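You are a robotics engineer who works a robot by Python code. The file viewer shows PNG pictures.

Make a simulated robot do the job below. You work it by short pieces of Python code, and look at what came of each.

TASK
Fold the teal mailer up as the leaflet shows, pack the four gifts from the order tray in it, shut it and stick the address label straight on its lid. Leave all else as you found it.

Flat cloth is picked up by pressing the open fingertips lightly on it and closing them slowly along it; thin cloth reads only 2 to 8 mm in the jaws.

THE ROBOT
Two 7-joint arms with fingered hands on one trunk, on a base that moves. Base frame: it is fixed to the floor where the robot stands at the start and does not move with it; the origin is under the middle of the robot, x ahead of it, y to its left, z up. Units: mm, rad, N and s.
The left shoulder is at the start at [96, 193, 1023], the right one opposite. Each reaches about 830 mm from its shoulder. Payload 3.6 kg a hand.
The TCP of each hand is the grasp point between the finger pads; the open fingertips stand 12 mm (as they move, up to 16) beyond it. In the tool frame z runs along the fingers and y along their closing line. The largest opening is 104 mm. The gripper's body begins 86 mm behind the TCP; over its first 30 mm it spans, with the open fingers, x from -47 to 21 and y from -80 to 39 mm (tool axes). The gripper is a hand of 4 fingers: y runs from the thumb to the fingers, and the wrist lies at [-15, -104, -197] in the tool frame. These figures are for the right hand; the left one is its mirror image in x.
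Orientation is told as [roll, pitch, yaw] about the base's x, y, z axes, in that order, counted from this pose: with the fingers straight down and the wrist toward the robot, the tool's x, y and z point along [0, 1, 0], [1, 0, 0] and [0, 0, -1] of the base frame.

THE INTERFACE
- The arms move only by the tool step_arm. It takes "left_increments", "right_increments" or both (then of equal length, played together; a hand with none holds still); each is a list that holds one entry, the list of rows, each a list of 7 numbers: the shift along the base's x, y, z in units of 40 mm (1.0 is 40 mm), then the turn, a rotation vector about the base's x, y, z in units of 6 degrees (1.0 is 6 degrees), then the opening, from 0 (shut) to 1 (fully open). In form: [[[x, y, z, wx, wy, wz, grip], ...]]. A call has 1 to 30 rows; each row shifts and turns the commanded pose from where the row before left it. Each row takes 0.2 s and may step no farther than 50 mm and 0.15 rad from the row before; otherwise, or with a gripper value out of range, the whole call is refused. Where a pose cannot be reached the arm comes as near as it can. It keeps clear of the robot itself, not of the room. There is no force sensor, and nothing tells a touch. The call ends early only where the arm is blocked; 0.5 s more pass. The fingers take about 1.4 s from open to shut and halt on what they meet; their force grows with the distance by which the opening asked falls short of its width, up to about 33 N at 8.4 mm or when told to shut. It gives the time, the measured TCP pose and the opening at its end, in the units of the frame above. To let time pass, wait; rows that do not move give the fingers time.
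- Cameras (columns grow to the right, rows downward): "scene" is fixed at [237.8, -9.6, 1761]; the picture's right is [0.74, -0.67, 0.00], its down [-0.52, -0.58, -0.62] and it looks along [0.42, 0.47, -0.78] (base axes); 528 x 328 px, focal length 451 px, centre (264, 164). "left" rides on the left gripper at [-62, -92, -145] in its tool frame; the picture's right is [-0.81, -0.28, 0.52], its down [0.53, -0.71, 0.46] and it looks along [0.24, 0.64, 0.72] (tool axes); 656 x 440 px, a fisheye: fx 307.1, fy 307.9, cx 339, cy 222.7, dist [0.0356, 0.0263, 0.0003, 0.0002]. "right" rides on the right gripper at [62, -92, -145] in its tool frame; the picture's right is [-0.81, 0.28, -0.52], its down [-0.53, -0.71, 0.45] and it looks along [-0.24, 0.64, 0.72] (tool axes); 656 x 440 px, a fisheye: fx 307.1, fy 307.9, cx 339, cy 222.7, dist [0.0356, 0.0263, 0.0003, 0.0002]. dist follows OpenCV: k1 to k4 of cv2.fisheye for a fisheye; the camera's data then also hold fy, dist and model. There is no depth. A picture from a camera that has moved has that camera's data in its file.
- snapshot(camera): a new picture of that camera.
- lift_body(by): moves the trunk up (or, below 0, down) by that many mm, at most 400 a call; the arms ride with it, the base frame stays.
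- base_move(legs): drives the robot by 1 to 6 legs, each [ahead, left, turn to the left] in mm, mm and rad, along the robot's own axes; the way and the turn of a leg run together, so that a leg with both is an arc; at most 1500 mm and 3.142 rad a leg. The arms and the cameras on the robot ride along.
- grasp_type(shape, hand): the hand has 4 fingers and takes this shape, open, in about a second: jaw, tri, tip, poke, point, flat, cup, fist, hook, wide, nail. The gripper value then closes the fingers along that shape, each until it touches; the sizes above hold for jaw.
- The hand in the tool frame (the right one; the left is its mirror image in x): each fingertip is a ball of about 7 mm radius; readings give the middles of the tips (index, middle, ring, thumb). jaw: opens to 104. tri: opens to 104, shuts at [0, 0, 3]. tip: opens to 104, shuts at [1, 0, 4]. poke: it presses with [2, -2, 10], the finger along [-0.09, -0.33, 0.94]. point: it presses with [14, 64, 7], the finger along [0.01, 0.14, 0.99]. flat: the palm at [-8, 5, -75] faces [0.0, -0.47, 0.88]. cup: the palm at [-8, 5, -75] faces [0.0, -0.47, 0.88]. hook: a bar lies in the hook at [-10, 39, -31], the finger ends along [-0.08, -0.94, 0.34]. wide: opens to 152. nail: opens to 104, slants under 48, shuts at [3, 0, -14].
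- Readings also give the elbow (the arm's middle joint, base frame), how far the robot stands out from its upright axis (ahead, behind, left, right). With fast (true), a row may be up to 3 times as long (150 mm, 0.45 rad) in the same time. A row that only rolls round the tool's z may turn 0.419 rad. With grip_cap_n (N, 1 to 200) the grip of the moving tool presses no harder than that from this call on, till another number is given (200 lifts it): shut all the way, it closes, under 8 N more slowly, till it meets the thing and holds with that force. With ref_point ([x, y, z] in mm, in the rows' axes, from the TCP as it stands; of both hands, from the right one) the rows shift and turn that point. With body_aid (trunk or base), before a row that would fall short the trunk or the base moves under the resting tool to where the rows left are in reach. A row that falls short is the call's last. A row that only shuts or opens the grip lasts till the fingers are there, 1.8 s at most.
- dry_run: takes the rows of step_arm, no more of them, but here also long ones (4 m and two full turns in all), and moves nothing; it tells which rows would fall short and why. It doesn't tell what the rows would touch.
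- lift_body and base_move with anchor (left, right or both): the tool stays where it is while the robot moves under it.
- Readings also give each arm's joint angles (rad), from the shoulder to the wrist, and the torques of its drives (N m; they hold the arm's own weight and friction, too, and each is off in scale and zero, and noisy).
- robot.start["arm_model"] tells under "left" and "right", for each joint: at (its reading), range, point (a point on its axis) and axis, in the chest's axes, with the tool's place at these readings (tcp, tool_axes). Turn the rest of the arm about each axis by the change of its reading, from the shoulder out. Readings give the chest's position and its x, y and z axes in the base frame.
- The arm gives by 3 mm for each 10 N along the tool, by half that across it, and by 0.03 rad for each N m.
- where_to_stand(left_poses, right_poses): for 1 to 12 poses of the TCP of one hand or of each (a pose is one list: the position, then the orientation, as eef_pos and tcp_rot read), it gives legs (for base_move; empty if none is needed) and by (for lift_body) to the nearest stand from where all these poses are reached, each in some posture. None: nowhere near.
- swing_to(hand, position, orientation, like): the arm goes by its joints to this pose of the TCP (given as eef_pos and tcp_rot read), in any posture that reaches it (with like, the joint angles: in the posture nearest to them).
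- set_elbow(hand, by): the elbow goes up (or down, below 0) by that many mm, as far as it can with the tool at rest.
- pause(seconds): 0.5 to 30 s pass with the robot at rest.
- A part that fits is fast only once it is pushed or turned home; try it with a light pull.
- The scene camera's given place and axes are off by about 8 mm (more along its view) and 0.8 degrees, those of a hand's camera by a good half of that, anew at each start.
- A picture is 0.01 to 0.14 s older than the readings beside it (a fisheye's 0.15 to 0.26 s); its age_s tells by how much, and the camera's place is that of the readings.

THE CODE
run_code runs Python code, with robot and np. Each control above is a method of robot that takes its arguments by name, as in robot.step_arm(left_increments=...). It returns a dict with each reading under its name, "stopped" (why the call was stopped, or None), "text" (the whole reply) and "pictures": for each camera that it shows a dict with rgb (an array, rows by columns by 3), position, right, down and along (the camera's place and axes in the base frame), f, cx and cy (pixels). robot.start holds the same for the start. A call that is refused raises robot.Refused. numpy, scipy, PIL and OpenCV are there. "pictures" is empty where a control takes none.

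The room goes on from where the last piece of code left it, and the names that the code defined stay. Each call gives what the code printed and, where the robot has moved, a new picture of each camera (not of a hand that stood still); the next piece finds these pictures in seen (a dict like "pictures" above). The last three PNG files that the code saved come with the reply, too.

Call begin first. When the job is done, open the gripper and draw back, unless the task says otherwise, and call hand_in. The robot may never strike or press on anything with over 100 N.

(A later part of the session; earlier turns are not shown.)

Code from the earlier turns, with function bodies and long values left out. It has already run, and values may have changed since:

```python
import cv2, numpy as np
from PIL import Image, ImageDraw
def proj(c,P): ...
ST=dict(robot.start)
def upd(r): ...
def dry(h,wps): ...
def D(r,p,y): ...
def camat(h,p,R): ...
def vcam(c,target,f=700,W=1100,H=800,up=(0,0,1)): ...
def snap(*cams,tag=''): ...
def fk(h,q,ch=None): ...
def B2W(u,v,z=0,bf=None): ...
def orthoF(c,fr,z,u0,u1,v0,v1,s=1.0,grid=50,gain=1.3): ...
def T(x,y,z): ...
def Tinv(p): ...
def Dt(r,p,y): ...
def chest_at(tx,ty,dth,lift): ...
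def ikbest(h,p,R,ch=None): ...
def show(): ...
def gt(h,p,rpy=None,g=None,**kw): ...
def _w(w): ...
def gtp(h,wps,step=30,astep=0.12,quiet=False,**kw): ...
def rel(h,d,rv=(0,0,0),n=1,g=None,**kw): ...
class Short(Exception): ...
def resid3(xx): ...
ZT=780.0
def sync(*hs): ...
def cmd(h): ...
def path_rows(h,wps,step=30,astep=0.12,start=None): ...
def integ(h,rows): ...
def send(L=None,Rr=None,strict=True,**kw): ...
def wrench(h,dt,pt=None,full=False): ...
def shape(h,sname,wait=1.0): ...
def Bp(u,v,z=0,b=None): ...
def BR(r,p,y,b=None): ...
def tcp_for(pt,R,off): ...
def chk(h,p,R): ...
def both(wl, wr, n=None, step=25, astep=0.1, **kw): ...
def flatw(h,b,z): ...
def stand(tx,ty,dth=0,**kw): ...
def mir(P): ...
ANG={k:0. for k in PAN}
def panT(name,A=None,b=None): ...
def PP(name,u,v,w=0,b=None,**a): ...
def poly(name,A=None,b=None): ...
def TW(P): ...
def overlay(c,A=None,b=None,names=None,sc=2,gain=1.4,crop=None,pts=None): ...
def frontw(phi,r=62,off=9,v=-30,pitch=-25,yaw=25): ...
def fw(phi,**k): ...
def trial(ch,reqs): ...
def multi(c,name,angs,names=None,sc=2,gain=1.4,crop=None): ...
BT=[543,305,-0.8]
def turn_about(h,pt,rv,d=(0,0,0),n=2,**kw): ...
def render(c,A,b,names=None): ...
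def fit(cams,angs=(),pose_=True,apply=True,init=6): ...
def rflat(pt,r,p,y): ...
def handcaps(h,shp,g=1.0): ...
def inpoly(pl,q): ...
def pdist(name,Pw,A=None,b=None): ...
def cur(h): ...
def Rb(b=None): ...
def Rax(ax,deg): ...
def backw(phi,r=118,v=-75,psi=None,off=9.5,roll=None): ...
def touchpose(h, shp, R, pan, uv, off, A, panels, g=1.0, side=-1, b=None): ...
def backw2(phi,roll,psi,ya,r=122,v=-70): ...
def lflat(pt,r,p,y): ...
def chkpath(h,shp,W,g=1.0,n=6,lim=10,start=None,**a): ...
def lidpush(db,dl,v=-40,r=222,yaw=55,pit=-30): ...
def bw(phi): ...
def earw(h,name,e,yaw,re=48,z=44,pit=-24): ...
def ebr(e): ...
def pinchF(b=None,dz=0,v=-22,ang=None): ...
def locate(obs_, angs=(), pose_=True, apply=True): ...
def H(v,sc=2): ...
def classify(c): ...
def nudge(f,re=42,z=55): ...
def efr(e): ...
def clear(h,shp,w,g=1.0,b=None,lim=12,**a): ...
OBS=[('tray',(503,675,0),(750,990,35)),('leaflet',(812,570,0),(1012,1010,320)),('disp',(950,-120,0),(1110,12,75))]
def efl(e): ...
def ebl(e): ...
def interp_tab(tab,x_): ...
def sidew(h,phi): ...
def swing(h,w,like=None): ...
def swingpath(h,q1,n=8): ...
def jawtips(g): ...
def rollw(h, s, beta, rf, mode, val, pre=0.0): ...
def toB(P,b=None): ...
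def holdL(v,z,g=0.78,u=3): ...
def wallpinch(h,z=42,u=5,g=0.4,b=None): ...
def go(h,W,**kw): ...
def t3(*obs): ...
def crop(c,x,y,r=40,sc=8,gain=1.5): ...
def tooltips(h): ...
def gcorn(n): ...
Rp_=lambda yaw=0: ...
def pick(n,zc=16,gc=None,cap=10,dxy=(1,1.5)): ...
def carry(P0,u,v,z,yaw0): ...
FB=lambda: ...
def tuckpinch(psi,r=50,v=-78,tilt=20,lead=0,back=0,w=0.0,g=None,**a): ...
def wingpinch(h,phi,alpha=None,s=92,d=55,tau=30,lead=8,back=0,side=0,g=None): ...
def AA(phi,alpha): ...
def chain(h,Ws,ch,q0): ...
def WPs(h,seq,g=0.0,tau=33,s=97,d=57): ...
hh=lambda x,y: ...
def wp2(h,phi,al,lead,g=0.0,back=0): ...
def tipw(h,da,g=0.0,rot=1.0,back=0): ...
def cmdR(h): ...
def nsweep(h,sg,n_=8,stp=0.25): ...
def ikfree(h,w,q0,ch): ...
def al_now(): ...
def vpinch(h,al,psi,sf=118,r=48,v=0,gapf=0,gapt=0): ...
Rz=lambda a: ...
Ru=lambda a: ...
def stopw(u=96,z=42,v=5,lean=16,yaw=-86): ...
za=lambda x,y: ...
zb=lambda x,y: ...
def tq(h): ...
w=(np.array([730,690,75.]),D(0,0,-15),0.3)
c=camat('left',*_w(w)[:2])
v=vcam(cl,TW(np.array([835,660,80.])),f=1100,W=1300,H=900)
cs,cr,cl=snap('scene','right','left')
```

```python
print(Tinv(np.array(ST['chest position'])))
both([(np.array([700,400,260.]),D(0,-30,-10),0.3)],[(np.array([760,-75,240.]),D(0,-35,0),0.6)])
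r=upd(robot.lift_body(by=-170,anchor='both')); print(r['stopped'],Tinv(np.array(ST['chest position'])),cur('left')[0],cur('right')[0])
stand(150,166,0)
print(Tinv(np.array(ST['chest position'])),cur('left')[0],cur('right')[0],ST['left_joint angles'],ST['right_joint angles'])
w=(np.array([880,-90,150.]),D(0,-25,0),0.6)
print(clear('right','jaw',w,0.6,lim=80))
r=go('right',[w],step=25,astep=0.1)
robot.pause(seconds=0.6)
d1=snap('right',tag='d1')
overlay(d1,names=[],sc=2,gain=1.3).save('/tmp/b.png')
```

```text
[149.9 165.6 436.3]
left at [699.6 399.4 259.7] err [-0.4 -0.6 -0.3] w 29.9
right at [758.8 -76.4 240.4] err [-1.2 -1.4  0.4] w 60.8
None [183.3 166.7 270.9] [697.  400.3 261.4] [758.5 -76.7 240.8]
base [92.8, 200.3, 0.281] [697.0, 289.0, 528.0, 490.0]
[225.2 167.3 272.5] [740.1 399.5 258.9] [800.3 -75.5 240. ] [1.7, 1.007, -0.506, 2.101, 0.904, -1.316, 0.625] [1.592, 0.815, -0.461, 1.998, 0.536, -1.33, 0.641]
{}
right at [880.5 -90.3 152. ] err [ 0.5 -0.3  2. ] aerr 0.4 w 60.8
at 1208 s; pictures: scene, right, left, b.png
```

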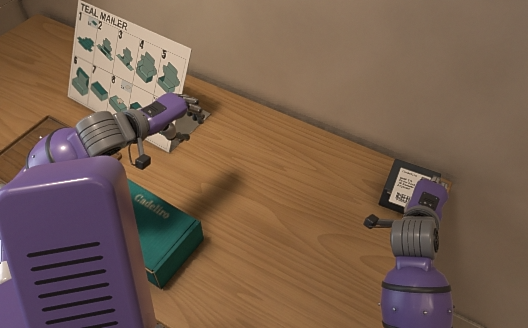

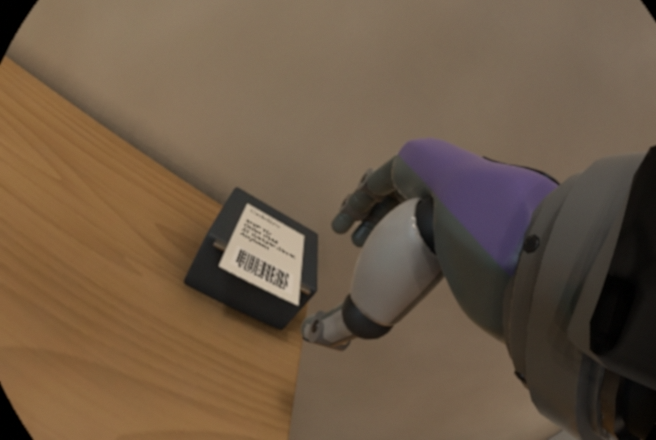

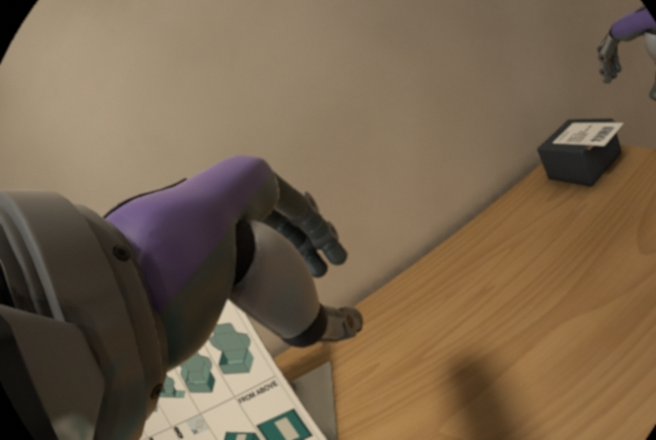

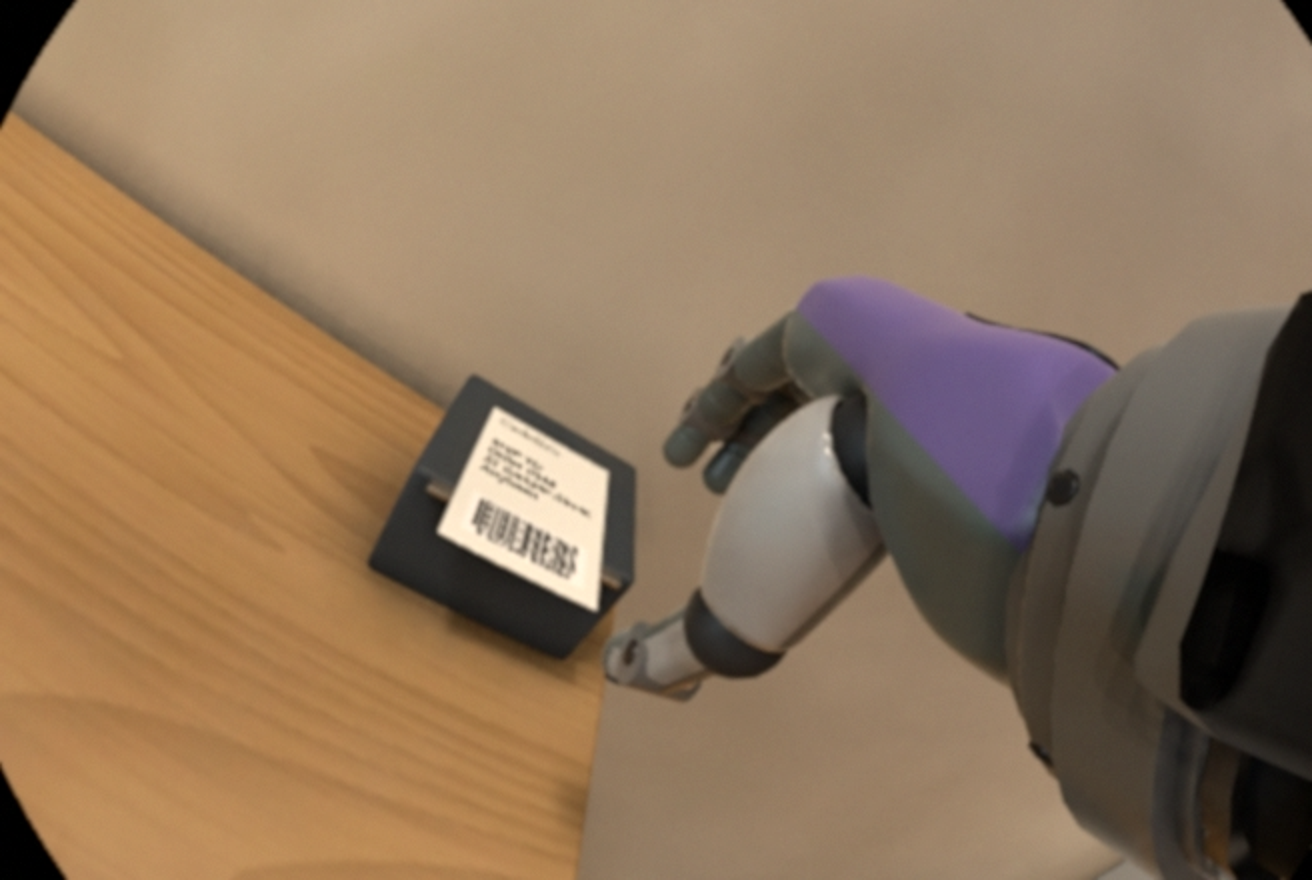

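```python
for w,nm_ in [((np.array([950,-150,175.]),D(0,5,0),0.6),'d2'),((np.array([880,10,120.]),D(0,-35,-50),0.6),'d3')]:
    c=camat('right',*_w(w)[:2]); print(Tinv(c['position']),proj(c,TW(np.array([980,-55,75.]))),clear('right','jaw',w,0.6,lim=80),dry('right',[_w(w)])[:150])
for w in [(np.array([900,130,120.]),D(0,-25,-35),0.3),(np.array([930,130,110.]),D(0,-30,-50),0.3)]:
    c=camat('left',*_w(w)[:2]); print(Tinv(c['position']),proj(c,TW(np.array([980,-55,75.]))),clear('left','jaw',w,0.3,lim=80),dry('left',[_w(w)])[:150])
```

```text
[863.7 -89.3 332.9] [206.2 219. ] {} right hand would fall short: row 1 (row 1: the arm is stretched; short by 23.0 mm and 0.122 rad; no clear posture reaches the last pose from here; it 
[818.8 177.5 185.5] [272.9 233.3] {'disp': '70 index'} every row is in reach
right fingertips at the last pose, as now bent (base frame): [[873.0, 239.0, 919.0], [864.0, 225.0, 919.0], [853.0, 213.0, 923.0
[740.5 162.8 217.8] [430.4 165.5] {} every row is in reach
left fingertips at the last pose, as now bent (base frame): [[847.0, 362.0, 907.0], [852.0, 378.0, 907.0], [857.0, 393.0, 911.0]
[779.3 209.  194.4] [414.5 181.5] {} every row is in reach
left fingertips at the last pose, as now bent (base frame): [[871.0, 366.0, 898.0], [880.0, 380.0, 898.0], [888.0, 394.0, 902.0]
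at 1208 s; pictures: scene
```

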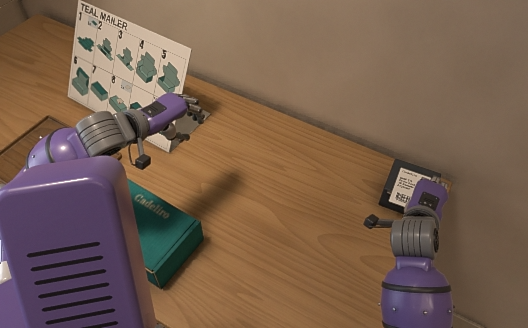

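```python
w=(np.array([950,-140,175.]),D(0,-12,0),0.6)
r=go('right',[w],step=25,astep=0.1); robot.pause(seconds=0.6); d2=snap('right',tag='d2')
r=go('right',[(np.array([820,-140,190.]),D(0,-25,0),0.6)],step=25,astep=0.1)
w=(np.array([950,100,70.]),D(0,-40,-55),0.3); print(clear('left','jaw',w,0.3,lim=80))
r=go('left',[(np.array([850,220,200.]),D(0,-35,-35),0.3),w],step=25,astep=0.1); robot.pause(seconds=0.6); d3=snap('left',tag='d3')
overlay(d2,names=[],sc=2,gain=1.3).save('/tmp/b.png'); overlay(d3,names=[],sc=2,gain=1.5).save('/tmp/c.png')
```

```text
right at [ 949.3 -142.1  175.4] err [-0.7 -2.1  0.4] aerr 0.1 w 60.8
right at [ 819.2 -140.9  189.6] err [-0.8 -0.9 -0.4] aerr 0.2 w 60.8
{'table': '47 thumb', 'disp': '62 index'}
Traceback (most recent call last):
  File "code226", line 5, in <module>
    r=go('left',[(np.array([850,220,200.]),D(0,-35,-35),0.3),w],step=25,astep=0.1); robot.pause(seconds=0.6); d3=snap('left',tag='d3')
  File "code143", line 3, in go
    if 'every row' not in t: raise RuntimeError(t[:500])
                             ^^^^^^^^^^^^^^^^^^^^^^^^^^^
RuntimeError: left hand would fall short: row 2 (row 2: the arm is stretched; short by 17.0 mm and 0.035 rad; the last pose is in reach with the trunk moved by -50.0 mm; with body_aid the robot looks for a place from which the rows are in reach)
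left fingertips at the last pose, as now bent (base frame): [[896.0, 343.0, 862.0], [906.0, 356.0, 862.0], [915.0, 370.0, 866.0], [872.0, 370.0, 834.0]]
at 1211 s; pictures: scene, right
```

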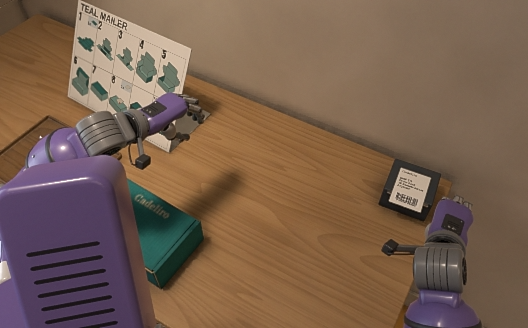

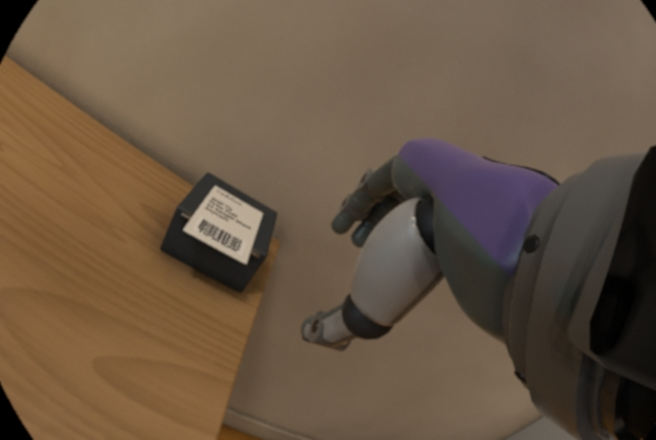

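```python
w=(np.array([925,100,75.]),D(0,-45,-50),0.3); print(clear('left','jaw',w,0.3,lim=80))
r=go('left',[(np.array([850,220,200.]),D(0,-35,-35),0.3),w],step=25,astep=0.1); robot.pause(seconds=0.6); d3=snap('left',tag='d3')
overlay(d2,names=[],sc=2,gain=1.3).save('/tmp/b.png'); overlay(d3,names=[],sc=2,gain=1.5).save('/tmp/c.png')
```

```text
{'table': '51 thumb', 'disp': '66 index'}
STOPPED: stopped in row 14 (left hand): the arm was blocked; the commanded pose is now the measured one
MSG: ['stopped in row 14 (left hand): the arm was blocked; the commanded pose is now the measured one']
Traceback (most recent call last):
  File "code227", line 2, in <module>
    r=go('left',[(np.array([850,220,200.]),D(0,-35,-35),0.3),w],step=25,astep=0.1); robot.pause(seconds=0.6); d3=snap('left',tag='d3')
  File "code143", line 4, in go
    return gtp(h,W,**kw)
  File "code29", line 9, in gtp
    r=send(rows if h=='left' else None,rows if h=='right' else None,**kw)
  File "code32", line 38, in send
    if strict: raise Short(str(r.get('stopped'))+str(extra))
               ^^^^^^^^^^^^^^^^^^^^^^^^^^^^^^^^^^^^^^^^^^^^^
Short: stopped in row 14 (left hand): the arm was blocked; the commanded pose is now the measured one['stopped in row 14 (left hand): the arm was blocked; the commanded pose is now the measured one']
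at 1215 s; pictures: scene, left
```

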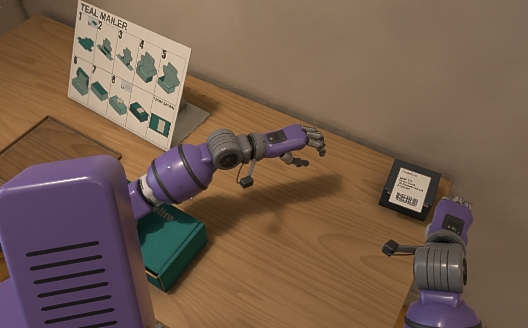

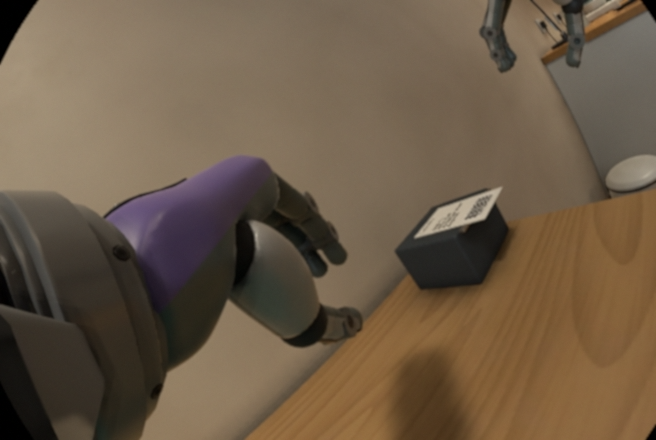

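```python
upd(robot.pause(seconds=0.5))
print(cur('left')[0],Tinv(np.array(ST['left_elbow'])),ST['left_joint angles'],ST['left_joint torques'],Tinv(np.array(ST['chest position'])))
p,R,pts,_=fk('left',ST['left_joint angles']); print(Tinv(pts))
cs,d3,cr=snap('scene','left','right',tag='d3')
overlay(cs,names=['lid','front','sR'],sc=5,gain=1.2,crop=(60,130,260,310)).save('/tmp/a.png')
overlay(d3,names=[],sc=2,gain=1.5).save('/tmp/c.png')
```

```text
[883.9 168.6 153.1] [507.7 468.3 145.4] [1.731, 0.419, -0.843, 1.368, 1.091, -0.609, -0.084] [16.75, 0.93, 5.4, 2.82, 0.04, 0.97, -0.02] [224.8 167.  272.2]
[[240.3 291.7 260.5]
 [240.  359.7 260.5]
 [316.2 398.2 222.3]
 [510.8 468.4 146.3]
 [597.6 430.4 165.8]
 [739.7 316.6 237.7]
 [779.8 281.1 225.1]]
at 1216 s; pictures: scene, a.png, c.png
```

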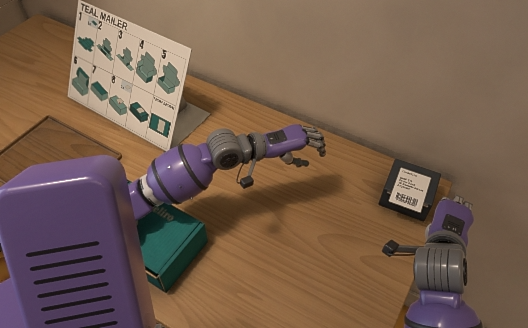

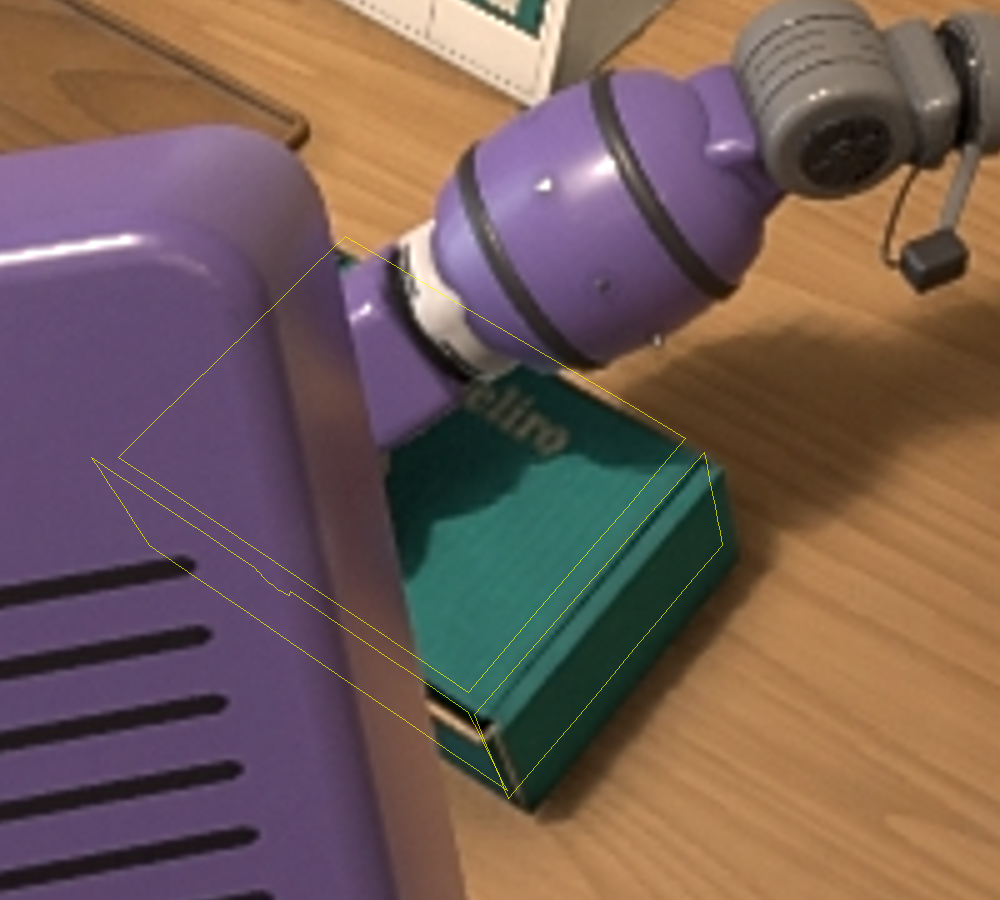

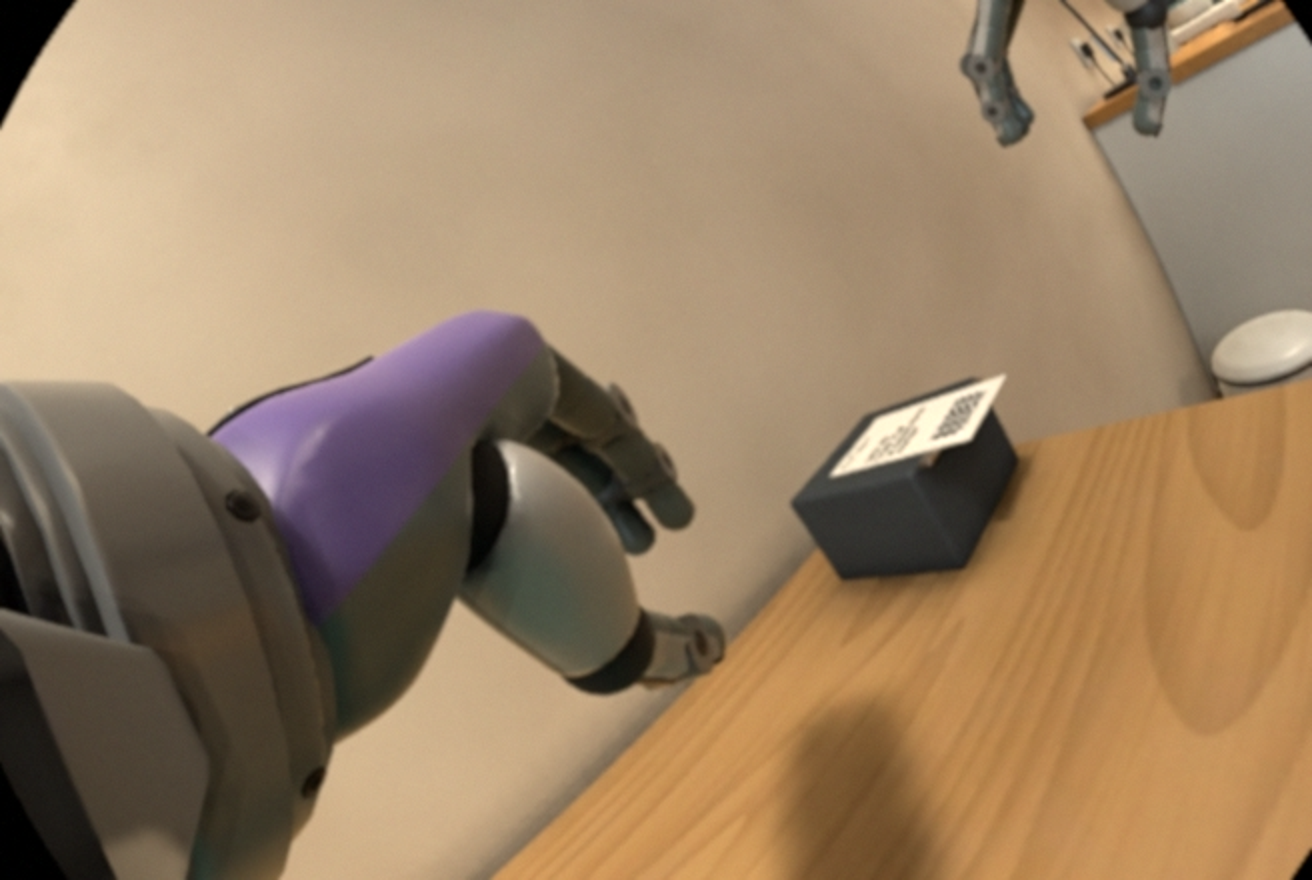

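```python
r=upd(robot.set_elbow(hand='left',by=130)); print(r['stopped'],Tinv(np.array(ST['left_elbow'])),ST['left_joint angles'])
sync('left')
r=upd(robot.lift_body(by=120)); print(r['stopped'],Tinv(np.array(ST['left_elbow'])),cur('left')[0],cur('right')[0]); sync('left','right')
robot.pause(seconds=0.5)
cs=snap('scene')
overlay(cs,names=['lid','front','sR'],sc=5,gain=1.2,crop=(60,130,260,310)).save('/tmp/a.png')
```

```text
None [518.4 498.2 271.4] [2.255, 0.555, -1.738, 1.37, 1.037, -0.133, 0.616]
None [505.3 485.9 351.5] [883.9 168.3 273.5] [ 819.1 -140.6  309.4]
at 1220 s; pictures: scene, right, left, a.png
```

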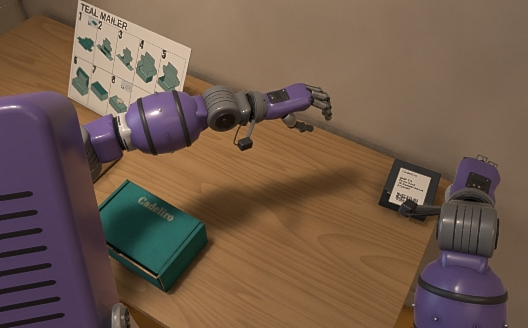

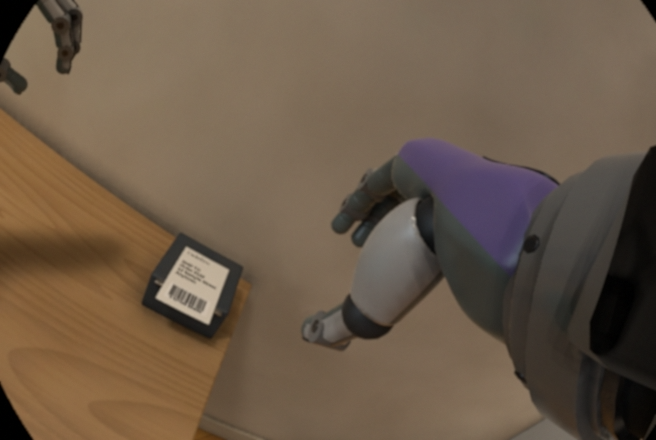

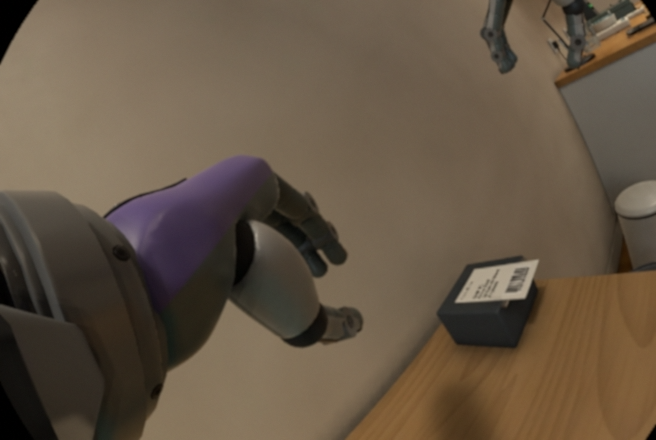

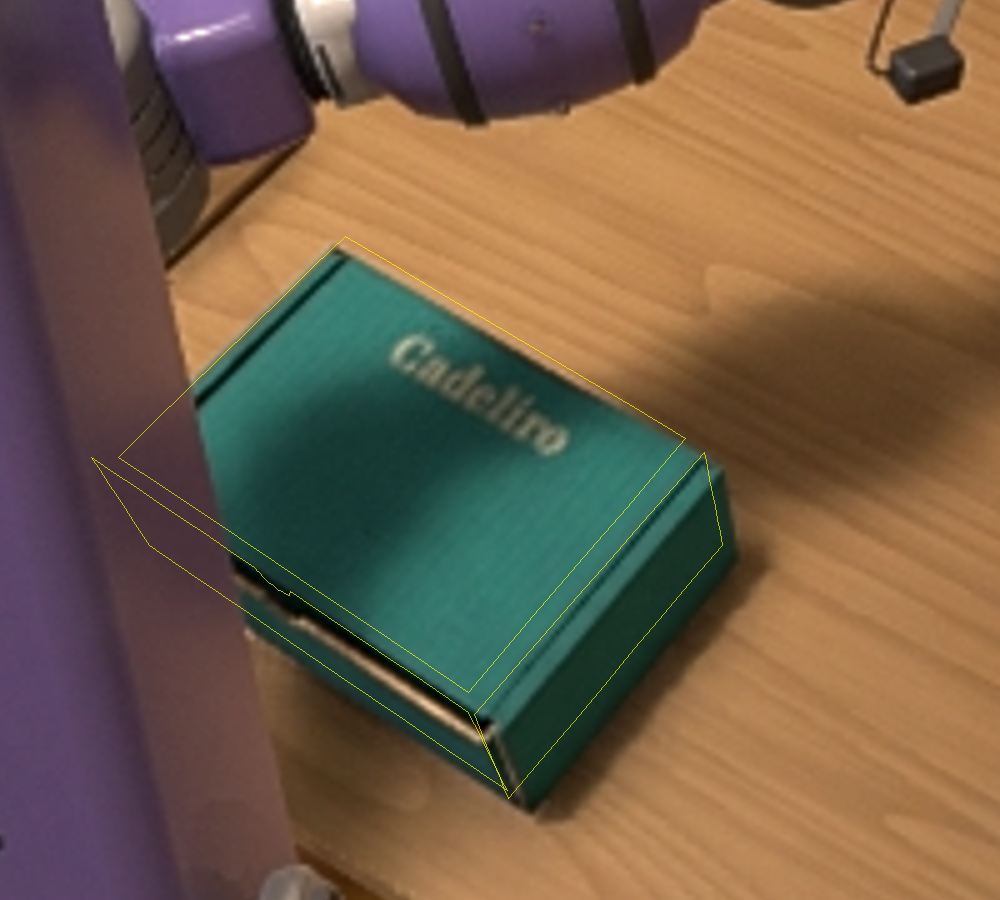

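```python
r=upd(robot.lift_body(by=50)); sync('left','right')
both([(np.array([720,400,310.]),D(0,-30,-15),0.3)],[(np.array([720,-110,310.]),D(0,-25,0),0.6)])
print(Tinv(np.array(ST['left_elbow'])),Tinv(np.array(ST['right_elbow'])),ST['left_joint angles'])
stand(100,166,0); stand(100,400,0)
print(cur('left')[0],cur('right')[0],Tinv(np.array(ST['left_elbow'])),Tinv(np.array(ST['right_elbow'])),Tinv(np.array(ST['chest position'])))
robot.pause(seconds=0.5)
cs,cr,cl=snap('scene','right','left')
fit([cs],['front'],apply=True)
overlay(cs,names=['lid','front','sR'],sc=5,gain=1.2,crop=(60,130,260,310)).save('/tmp/a.png')
```

```text
left at [720.2 400.6 312.9] err [0.2 0.6 2.9] w 29.9
right at [ 718.3 -108.9  314.4] err [-1.7  1.1  4.4] w 60.8
[328.8 626.4 314.2] [ 359.9 -230.6  248.6] [1.096, 1.051, -0.456, 2.107, 0.766, -0.967, 0.562]
base [53.7, 185.6, 0.283] [618.0, 260.0, 536.0, 476.0]
base [-14.6, 410.9, 0.287] [620.0, 260.0, 535.0, 477.0]
[674.1 631.4 312.5] [670.6 119.8 314.9] [285.1 856.2 313.9] [312.8  -4.7 247.2] [143.  398.7 437.5]
fit [559.9 436.3  -2.2] {'front': np.float64(88.2)} cost 1363 -> 718
at 1229 s; pictures: scene, right, left, a.png
```

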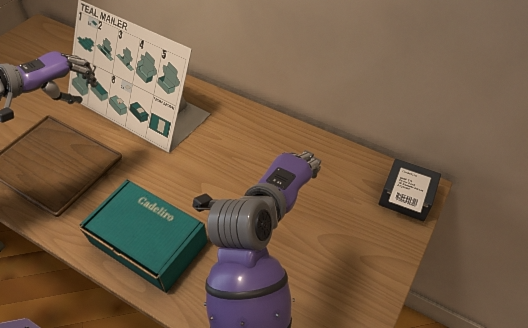

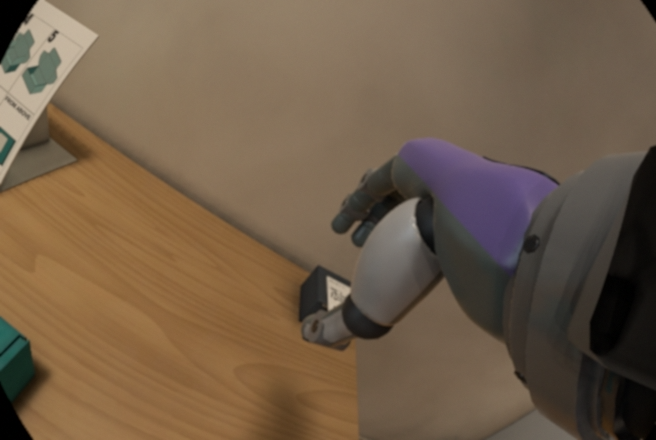

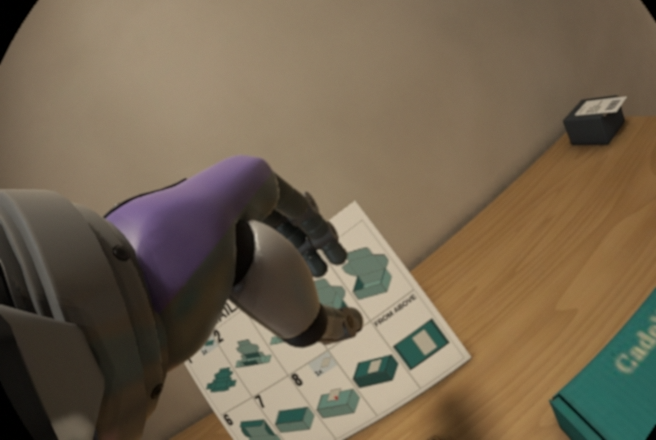

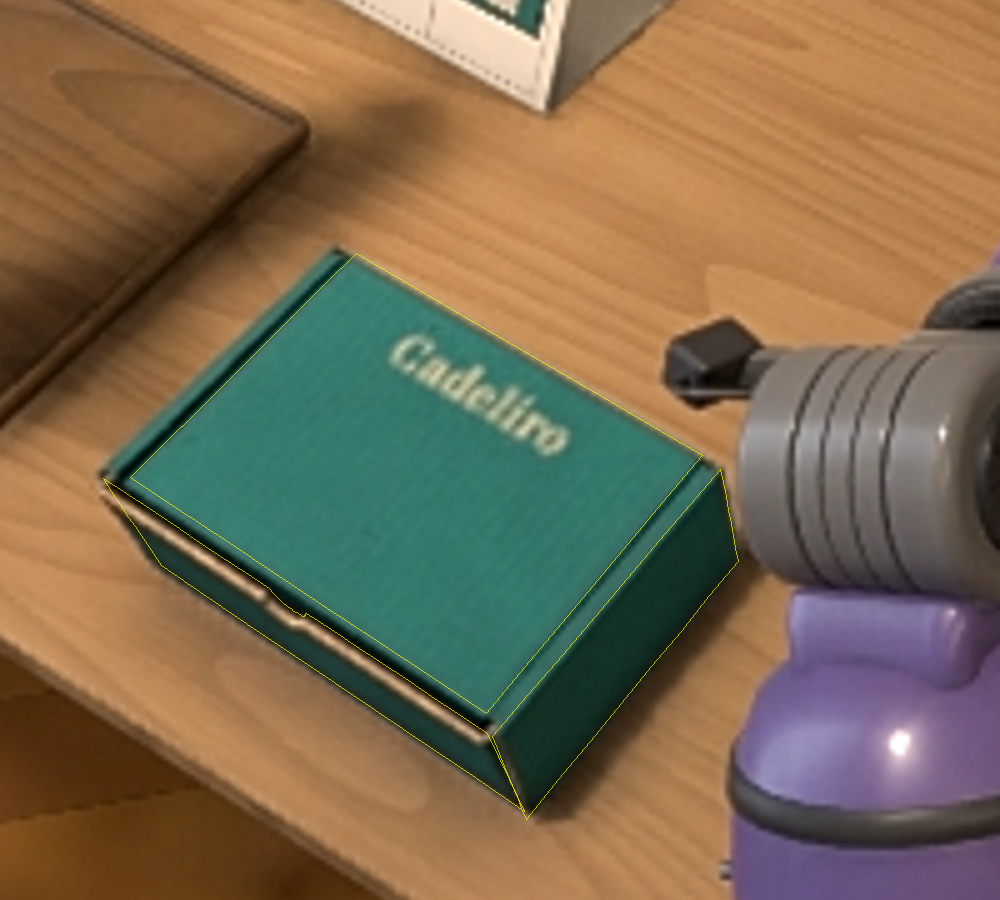

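```python
def elb(h): return np.round(Tinv(np.array(ST[h+'_elbow'])))
r=go('right',[(np.array([600,260,200.]),D(0,-5,0),0.6)],step=25,astep=0.1); print(elb('right'),ST['right_joint angles'])
r=go('right',[(np.array([560,300,150.]),D(0,5,0),0.6)],step=25,astep=0.1); print(elb('right'),ST['right_joint angles'])
robot.pause(seconds=0.6); e1=snap('right',tag='e1')
overlay(e1,names=[],sc=2,gain=1.5).save('/tmp/b.png')
```

```text
right at [598.3 262.6 200.4] err [-1.7  2.6  0.4] aerr 0.2 w 60.8
[335.  75. 204.] [0.99, 0.483, -0.487, 2.217, 0.342, -1.81, 0.679]
right at [558.  301.9 149.2] err [-2.   1.9 -0.8] aerr 0.2 w 60.8
[328. 105. 183.] [0.939, 0.391, -0.588, 2.183, 0.312, -1.908, 0.744]
at 1233 s; pictures: scene, right, b.png
```

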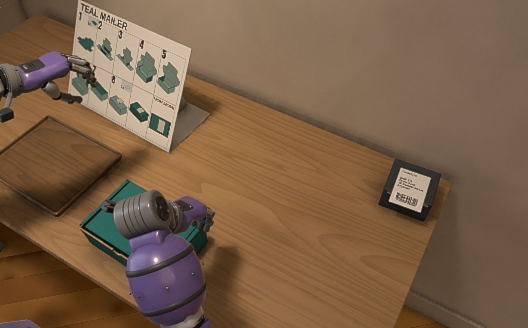

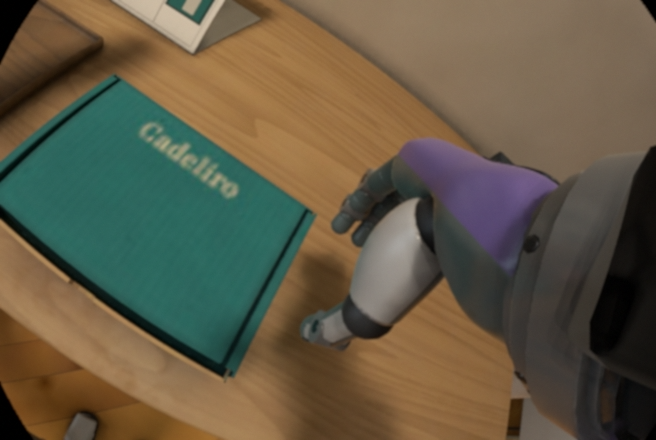

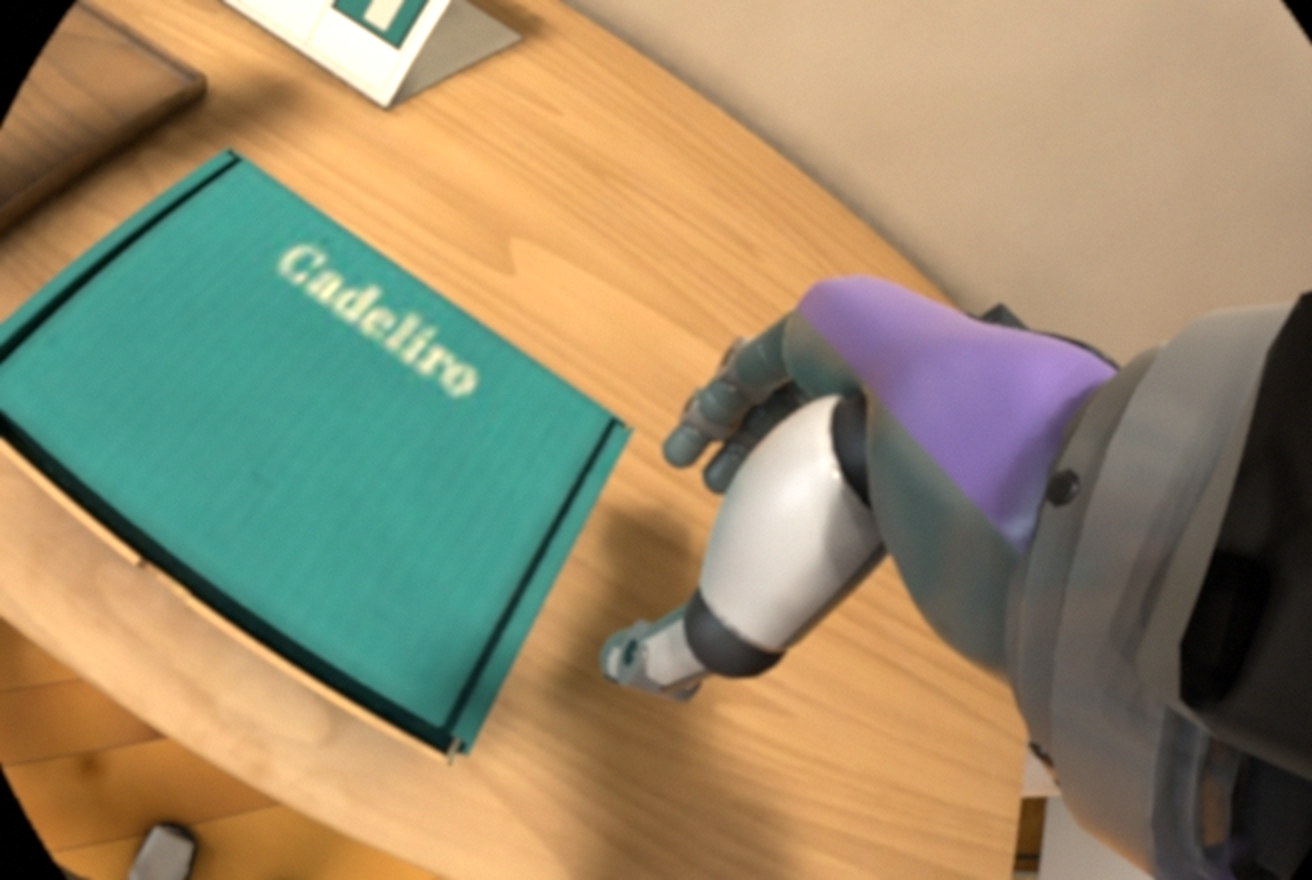

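```python
def armclear(h,q=None,ch=None):
    p,R,pts,_=fk(h,ST[h+'_joint angles'] if q is None else q,ch); P=Tinv(pts)
    S=np.vstack([np.linspace(P[2],P[3],8),np.linspace(P[3],P[4],4),np.linspace(P[4],P[5],6),np.linspace(P[5],P[6],3)]); r=np.r_[[60]*7,70,[68]*4,[65]*5,50,[48]*3]
    ob=[('box',(BT[0]-88,BT[1]-126,0),(BT[0]+88,BT[1]+126,90)),('table',(423,-147,-40),(1123,1300,0))]+OBS
    out={}
    for n_,lo,hi in ob:
        d=np.linalg.norm(np.maximum(np.maximum(np.array(lo)-S,S-np.array(hi)),0),axis=1)-r; out[n_]=round(float(d.min()))
    return out
def gos(h,W,step=25,astep=0.1,chunk=3,lim=35,**kw):
    t=dry(h,[_w(w) for w in W])
    if 'every row' not in t: raise RuntimeError(t[:500])
    rows=path_rows(h,[_w(w) for w in W],step,astep); i=0; mn=999
    while i<len(rows):
        m=min(armclear(h).values()); mn=min(mn,m)
        n=1 if m<lim+30 else (chunk if m<lim+110 else chunk+2)
        if m<lim and i>0 and m<mprev: print('HALT: arm near',armclear(h),elb(h)); raise RuntimeError('arm near')
        mprev=m; rr=rows[i:i+n]; send(rr if h=='left' else None,rr if h=='right' else None,**kw); i+=n
    print(h,'at',cur(h)[0],'err',cur(h)[0]-np.asarray(W[-1][0]),'elbow',elb(h),'minclear',mn,armclear(h),np.round(ST[h+'_joint angles'],2))
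print(armclear('left'),armclear('right'),armclear('left',[1.731, 0.419, -0.843, 1.368, 1.091, -0.609, -0.084],chest_at(150,166,0,20)))
# locate box from close picture + scene
overlay(e1,names=['lid','front','pR','pL','back'],sc=2,gain=1.5).save('/tmp/b.png')
for n in ['front','pR','pL','sR','sL','lid']: print(n,poly(n,ANG,[0,0,0]).round(1).tolist())
```

```text
{'box': 293, 'table': 275, 'tray': 274, 'leaflet': 236, 'disp': 803} {'box': 151, 'table': 138, 'tray': 427, 'leaflet': 373, 'disp': 527} {'box': -11, 'table': 79, 'tray': 168, 'leaflet': 177, 'disp': 300}
front [[-75.5, -115.0, 1.0], [-78.1, -115.0, 84.5], [-78.1, -11.0, 84.5], [-77.8, -7.0, 76.5], [-77.8, 0.0, 74.5], [-77.8, 7.0, 76.5], [-78.1, 11.0, 84.5], [-78.1, 115.0, 84.5], [-75.5, 115.0, 1.0]]
pR [[-73.5, -118.0, 85.0], [-73.5, -112.0, 85.0], [73.5, -112.0, 85.0], [73.5, -118.0, 85.0]]
pL [[-73.5, 118.0, 85.0], [-73.5, 112.0, 85.0], [73.5, 112.0, 85.0], [73.5, 118.0, 85.0]]
sR [[-78.0, -118.0, 1.0], [-78.0, -118.0, 85.0], [78.0, -118.0, 85.0], [78.0, -118.0, 1.0]]
sL [[-78.0, 118.0, 1.0], [-78.0, 118.0, 85.0], [78.0, 118.0, 85.0], [78.0, 118.0, 1.0]]
lid [[78.5, -107.0, 86.4], [-70.4, -107.0, 81.2], [-70.4, 107.0, 81.2], [78.5, 107.0, 86.4]]
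at 1233 s; pictures: b.png
```

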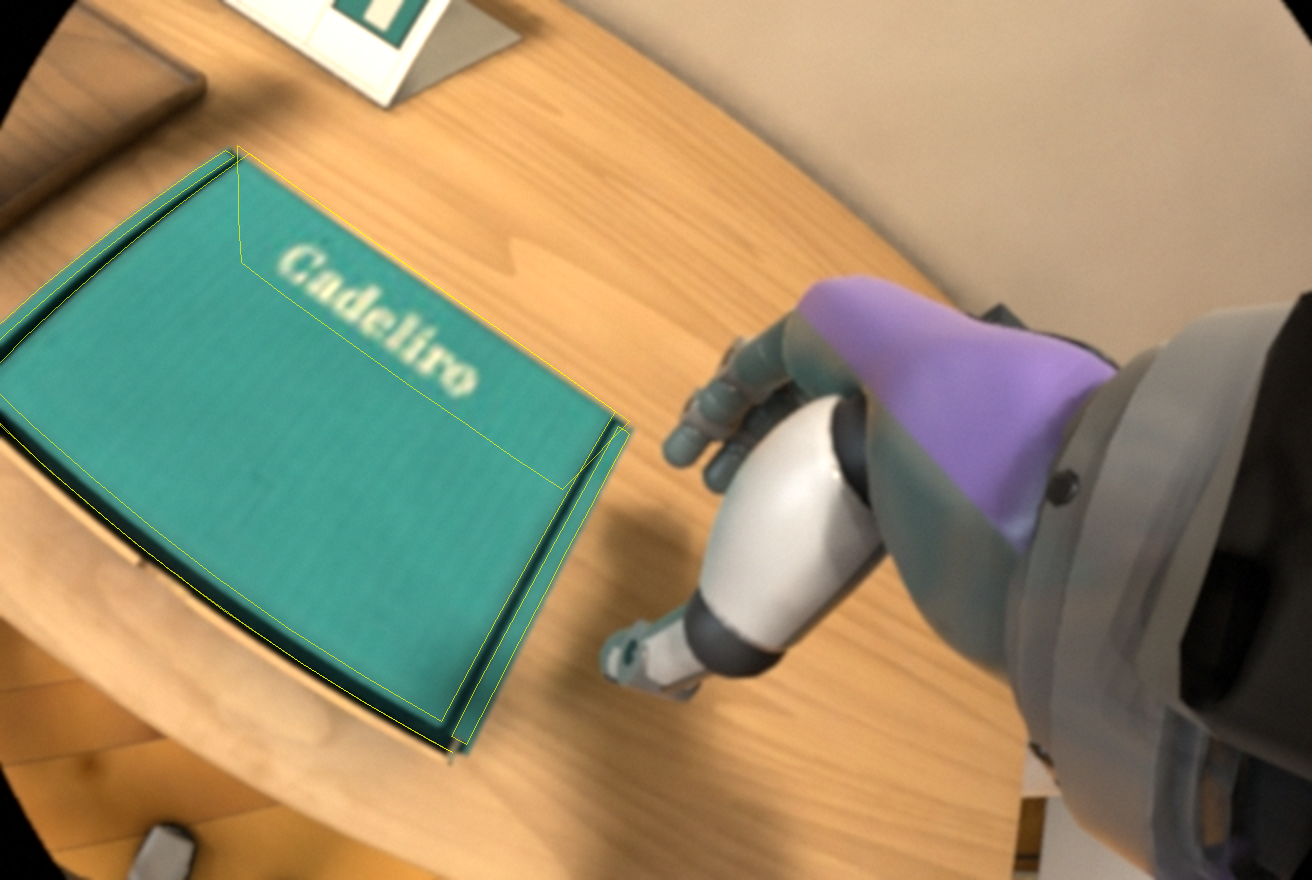

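```python
ANG['front']=86; ANG['back']=89.5; ANG['lid']=92.5
for u in (98,94,90,88):
    for z,lean in ((62,8),(62,13),(55,10)):
        w=stopw(u,z,8,lean); print(u,z,lean,clear('left','jaw',w,0.7,lim=15))
def pushF(u,z=66,v=0,pit=-45,yaw=10): return (Bp(u,v,z),BR(0,pit,yaw),0.0)
for u in (-105,-100,-96,-92): print(u,clear('right','jaw',pushF(u),0.0,lim=15))
for bx,by in ((100,400),(120,430),(115,440)):
    ch=chest_at(bx,by,0,190); print(bx,by,trial(ch,[('left',stopw(92,62,8,10)),('left',stopw(108,120,170,4)),('right',pushF(-95)),('right',pushF(-130,120))]))
```

```text
98 62 8 {'back': '7 thumb', 'lid': '7 thumb'}
98 62 13 {'back': '9 thumb', 'lid': '9 thumb'}
98 55 10 {'back': '7 thumb', 'lid': '7 thumb'}
94 62 8 {'back': '3 thumb', 'lid': '3 thumb'}
94 62 13 {'back': '5 thumb', 'lid': '5 thumb'}
94 55 10 {'back': '3 thumb', 'lid': '3 thumb'}
90 62 8 {'back': '-1 thumb', 'lid': '-1 thumb'}
90 62 13 {'back': '1 thumb', 'lid': '1 thumb'}
90 55 10 {'back': '-1 thumb', 'lid': '-1 thumb'}
88 62 8 {'back': '-3 thumb', 'lid': '-3 thumb'}
88 62 13 {'back': '-1 thumb', 'lid': '-1 thumb'}
88 55 10 {'back': '-3 thumb', 'lid': '-3 thumb'}
-105 {'front': '8 ring'}
-100 {'front': '3 ring', 'lid': '12 ring', 'tuck': '10 ring'}
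-96 {'front': '-1 ring', 'lid': '8 ring', 'tuck': '6 ring'}
-92 {'front': '-5 ring', 'lid': '4 ring', 'tuck': '2 ring'}
100 400 ['0/0/0.50', '0/0/0.67', '0/0/0.48', '0/0/0.28']
120 430 ['0/0/0.75', '0/0/0.76', '0/0/0.40', '0/0/0.20']
115 440 ['0/0/0.71', '0/0/0.76', '0/0/0.39', '0/0/0.18']
at 1233 s; pictures: none, as the robot has not moved
```

```python
def parts(h,shp,w,g):
    P,r,N=handcaps(h,shp,g); Pw=np.asarray(w[0])+P@w[1].T; Pb=(Pw-[BT[0],BT[1],0])@Rb(); return Pb,r,N
for z,lean,yaw in ((66,13,-86),(66,20,-86),(66,28,-86),(70,20,-88)):
    Pb,r_,N=parts('left','jaw',stopw(90,z,8,lean,yaw),0.7); m=Pb[:,2]<87+r_*0.7
    o={}
    for n_ in set(N):
        k=[i for i in range(len(N)) if N[i]==n_ and m[i]]
        if k: i=min(k,key=lambda i:Pb[i,0]-r_[i]); o[n_]=(round(Pb[i,0]-r_[i],1),round(Pb[i,1]),round(Pb[i,2]))
    print(z,lean,yaw,o)
for yaw in (0,5,10):
    Pb,r_,N=parts('right','jaw',pushF(-97,yaw=yaw),0.0); o={}
    for n_ in set(N):
        k=[i for i in range(len(N)) if N[i]==n_ and Pb[i,2]<87+r_[i]*0.7]
        if k: i=max(k,key=lambda i:Pb[i,0]+r_[i]); o[n_]=(round(Pb[i,0]+r_[i],1),round(Pb[i,1]),round(Pb[i,2]))
    print(yaw,o)
```

```text
66 13 -86 {np.str_('index'): (np.float64(78.7), -36, 63), np.str_('middle'): (np.float64(95.2), -35, 59), np.str_('thumb'): (np.float64(78.4), 54, 90), np.str_('ring'): (np.float64(111.7), -33, 59)}
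66 20 -86 {np.str_('index'): (np.float64(78.3), -36, 63), np.str_('middle'): (np.float64(94.2), -34, 57), np.str_('thumb'): (np.float64(79.1), 51, 65), np.str_('ring'): (np.float64(110.6), -33, 55)}
66 28 -86 {np.str_('index'): (np.float64(77.9), -36, 63), np.str_('middle'): (np.float64(92.9), -34, 55), np.str_('thumb'): (np.float64(79.0), 51, 66), np.str_('ring'): (np.float64(108.9), -33, 52)}
70 20 -88 {np.str_('index'): (np.float64(76.9), -36, 67), np.str_('middle'): (np.float64(92.8), -35, 62), np.str_('thumb'): (np.float64(80.5), 51, 69), np.str_('ring'): (np.float64(109.2), -34, 60)}
0 {np.str_('index'): (np.float64(-83.1), 6, 67), np.str_('middle'): (np.float64(-83.1), -11, 67), np.str_('thumb'): (np.float64(-92.3), 0, 60), np.str_('ring'): (np.float64(-86.0), -27, 70)}
5 {np.str_('index'): (np.float64(-83.7), 7, 67), np.str_('middle'): (np.float64(-82.2), -10, 67), np.str_('thumb'): (np.float64(-92.3), 0, 60), np.str_('ring'): (np.float64(-83.6), -27, 70)}
10 {np.str_('index'): (np.float64(-84.3), 7, 67), np.str_('middle'): (np.float64(-81.3), -10, 67), np.str_('thumb'): (np.float64(-92.3), 0, 60), np.str_('ring'): (np.float64(-81.3), -26, 70)}
at 1233 s; pictures: none, as the robot has not moved
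```

```python
gos('right',[(np.array([520,290,170.]),D(0,-15,0),0.3)])
stand(115,415,0)
gos('left',[(Bp(70,240,230),BR(0,-10,-55),0.7),stopw(115,150,110,8),stopw(115,110,20,14),stopw(108,66,0,18),stopw(94,66,0,18,-85.5)],step=20)
gos('right',[(Bp(-125,-70,150),BR(0,-35,5),0.0),pushF(-125,90,0,-45,2),pushF(-102,66,0,-45,2)],step=20)
robot.pause(seconds=0.6); cs,cr,cl=snap('scene','right','left')
overlay(cr,names=['front'],sc=2,gain=1.5).save('/tmp/b.png'); overlay(cl,names=['back'],sc=2,gain=1.5).save('/tmp/c.png')
```

```text
Traceback (most recent call last):
  File "code235", line 1, in <module>
    gos('right',[(np.array([520,290,170.]),D(0,-15,0),0.3)])
    ~~~^^^^^^^^^^^^^^^^^^^^^^^^^^^^^^^^^^^^^^^^^^^^^^^^^^^^^
  File "code232", line 11, in gos
    if 'every row' not in t: raise RuntimeError(t[:500])
                             ^^^^^^^^^^^^^^^^^^^^^^^^^^^
RuntimeError: right hand would fall short: row 1 (row 1: joint 4 at its end (1 is at the shoulder); short by 4.0 mm and 0.017 rad; the last pose is in reach with the trunk moved by 50.0 mm; with body_aid the robot looks for a place from which the rows are in reach)
right fingertips at the last pose, as now bent (base frame): [[453.0, 441.0, 956.0], [458.0, 424.0, 956.0], [461.0, 409.0, 960.0], [383.0, 414.0, 937.0]]
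at 1233 s; pictures: scene
```

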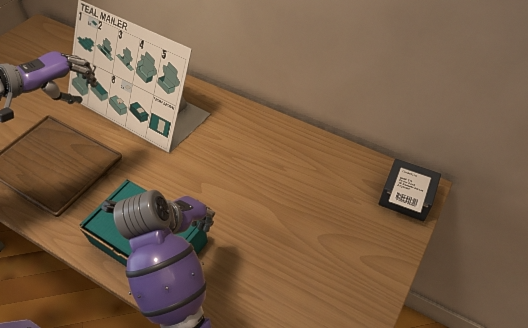

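```python
WR=[(np.array([540,330,135.]),D(0,-10,0),0.0),(Bp(-80,-40,122),BR(0,-30,2),0.0),pushF(-120,105,0,-42,2),pushF(-118,70,0,-45,2),pushF(-102,66,0,-45,2)]
print(chkpath('right','jaw',[(*cmdR('right'),0.6)]+WR,0.0,lim=15)); print(dry('right',[_w(w) for w in WR])[:300])
WL=[(Bp(70,240,230),BR(0,-10,-55),0.7),stopw(115,150,110,8),stopw(115,110,20,14),stopw(108,66,0,18),stopw(94,66,0,18,-85.5)]
print(chkpath('left','jaw',[(*cmdR('left'),0.6)]+WL,0.7,lim=25)); print(dry('left',[_w(w) for w in WL])[:300])
```

```text
seg 5 {'front': '6 middle', 'tuck': '14 middle'}
None
every row is in reach
right fingertips at the last pose, as now bent (base frame): [[344.0, 565.0, 870.0], [349.0, 549.0, 870.0], [351.0, 533.0, 873.0], [293.0, 544.0, 816.0]]
  seg 4 {'back': '19 index', 'lid': '20 thumb'}
  seg 5 {'back': '5 thumb', 'lid': '6 thumb'}
None
left hand would fall short: row 4 (row 4: the arm is stretched; short by 9.0 mm and 0.017 rad; another posture of the arm reaches the last pose; with body_aid the robot looks for a place from which the rows are in reach)
left fingertips at the last pose, as now bent (base frame): [[508.0, 574.0, 843
at 1233 s; pictures: scene
```

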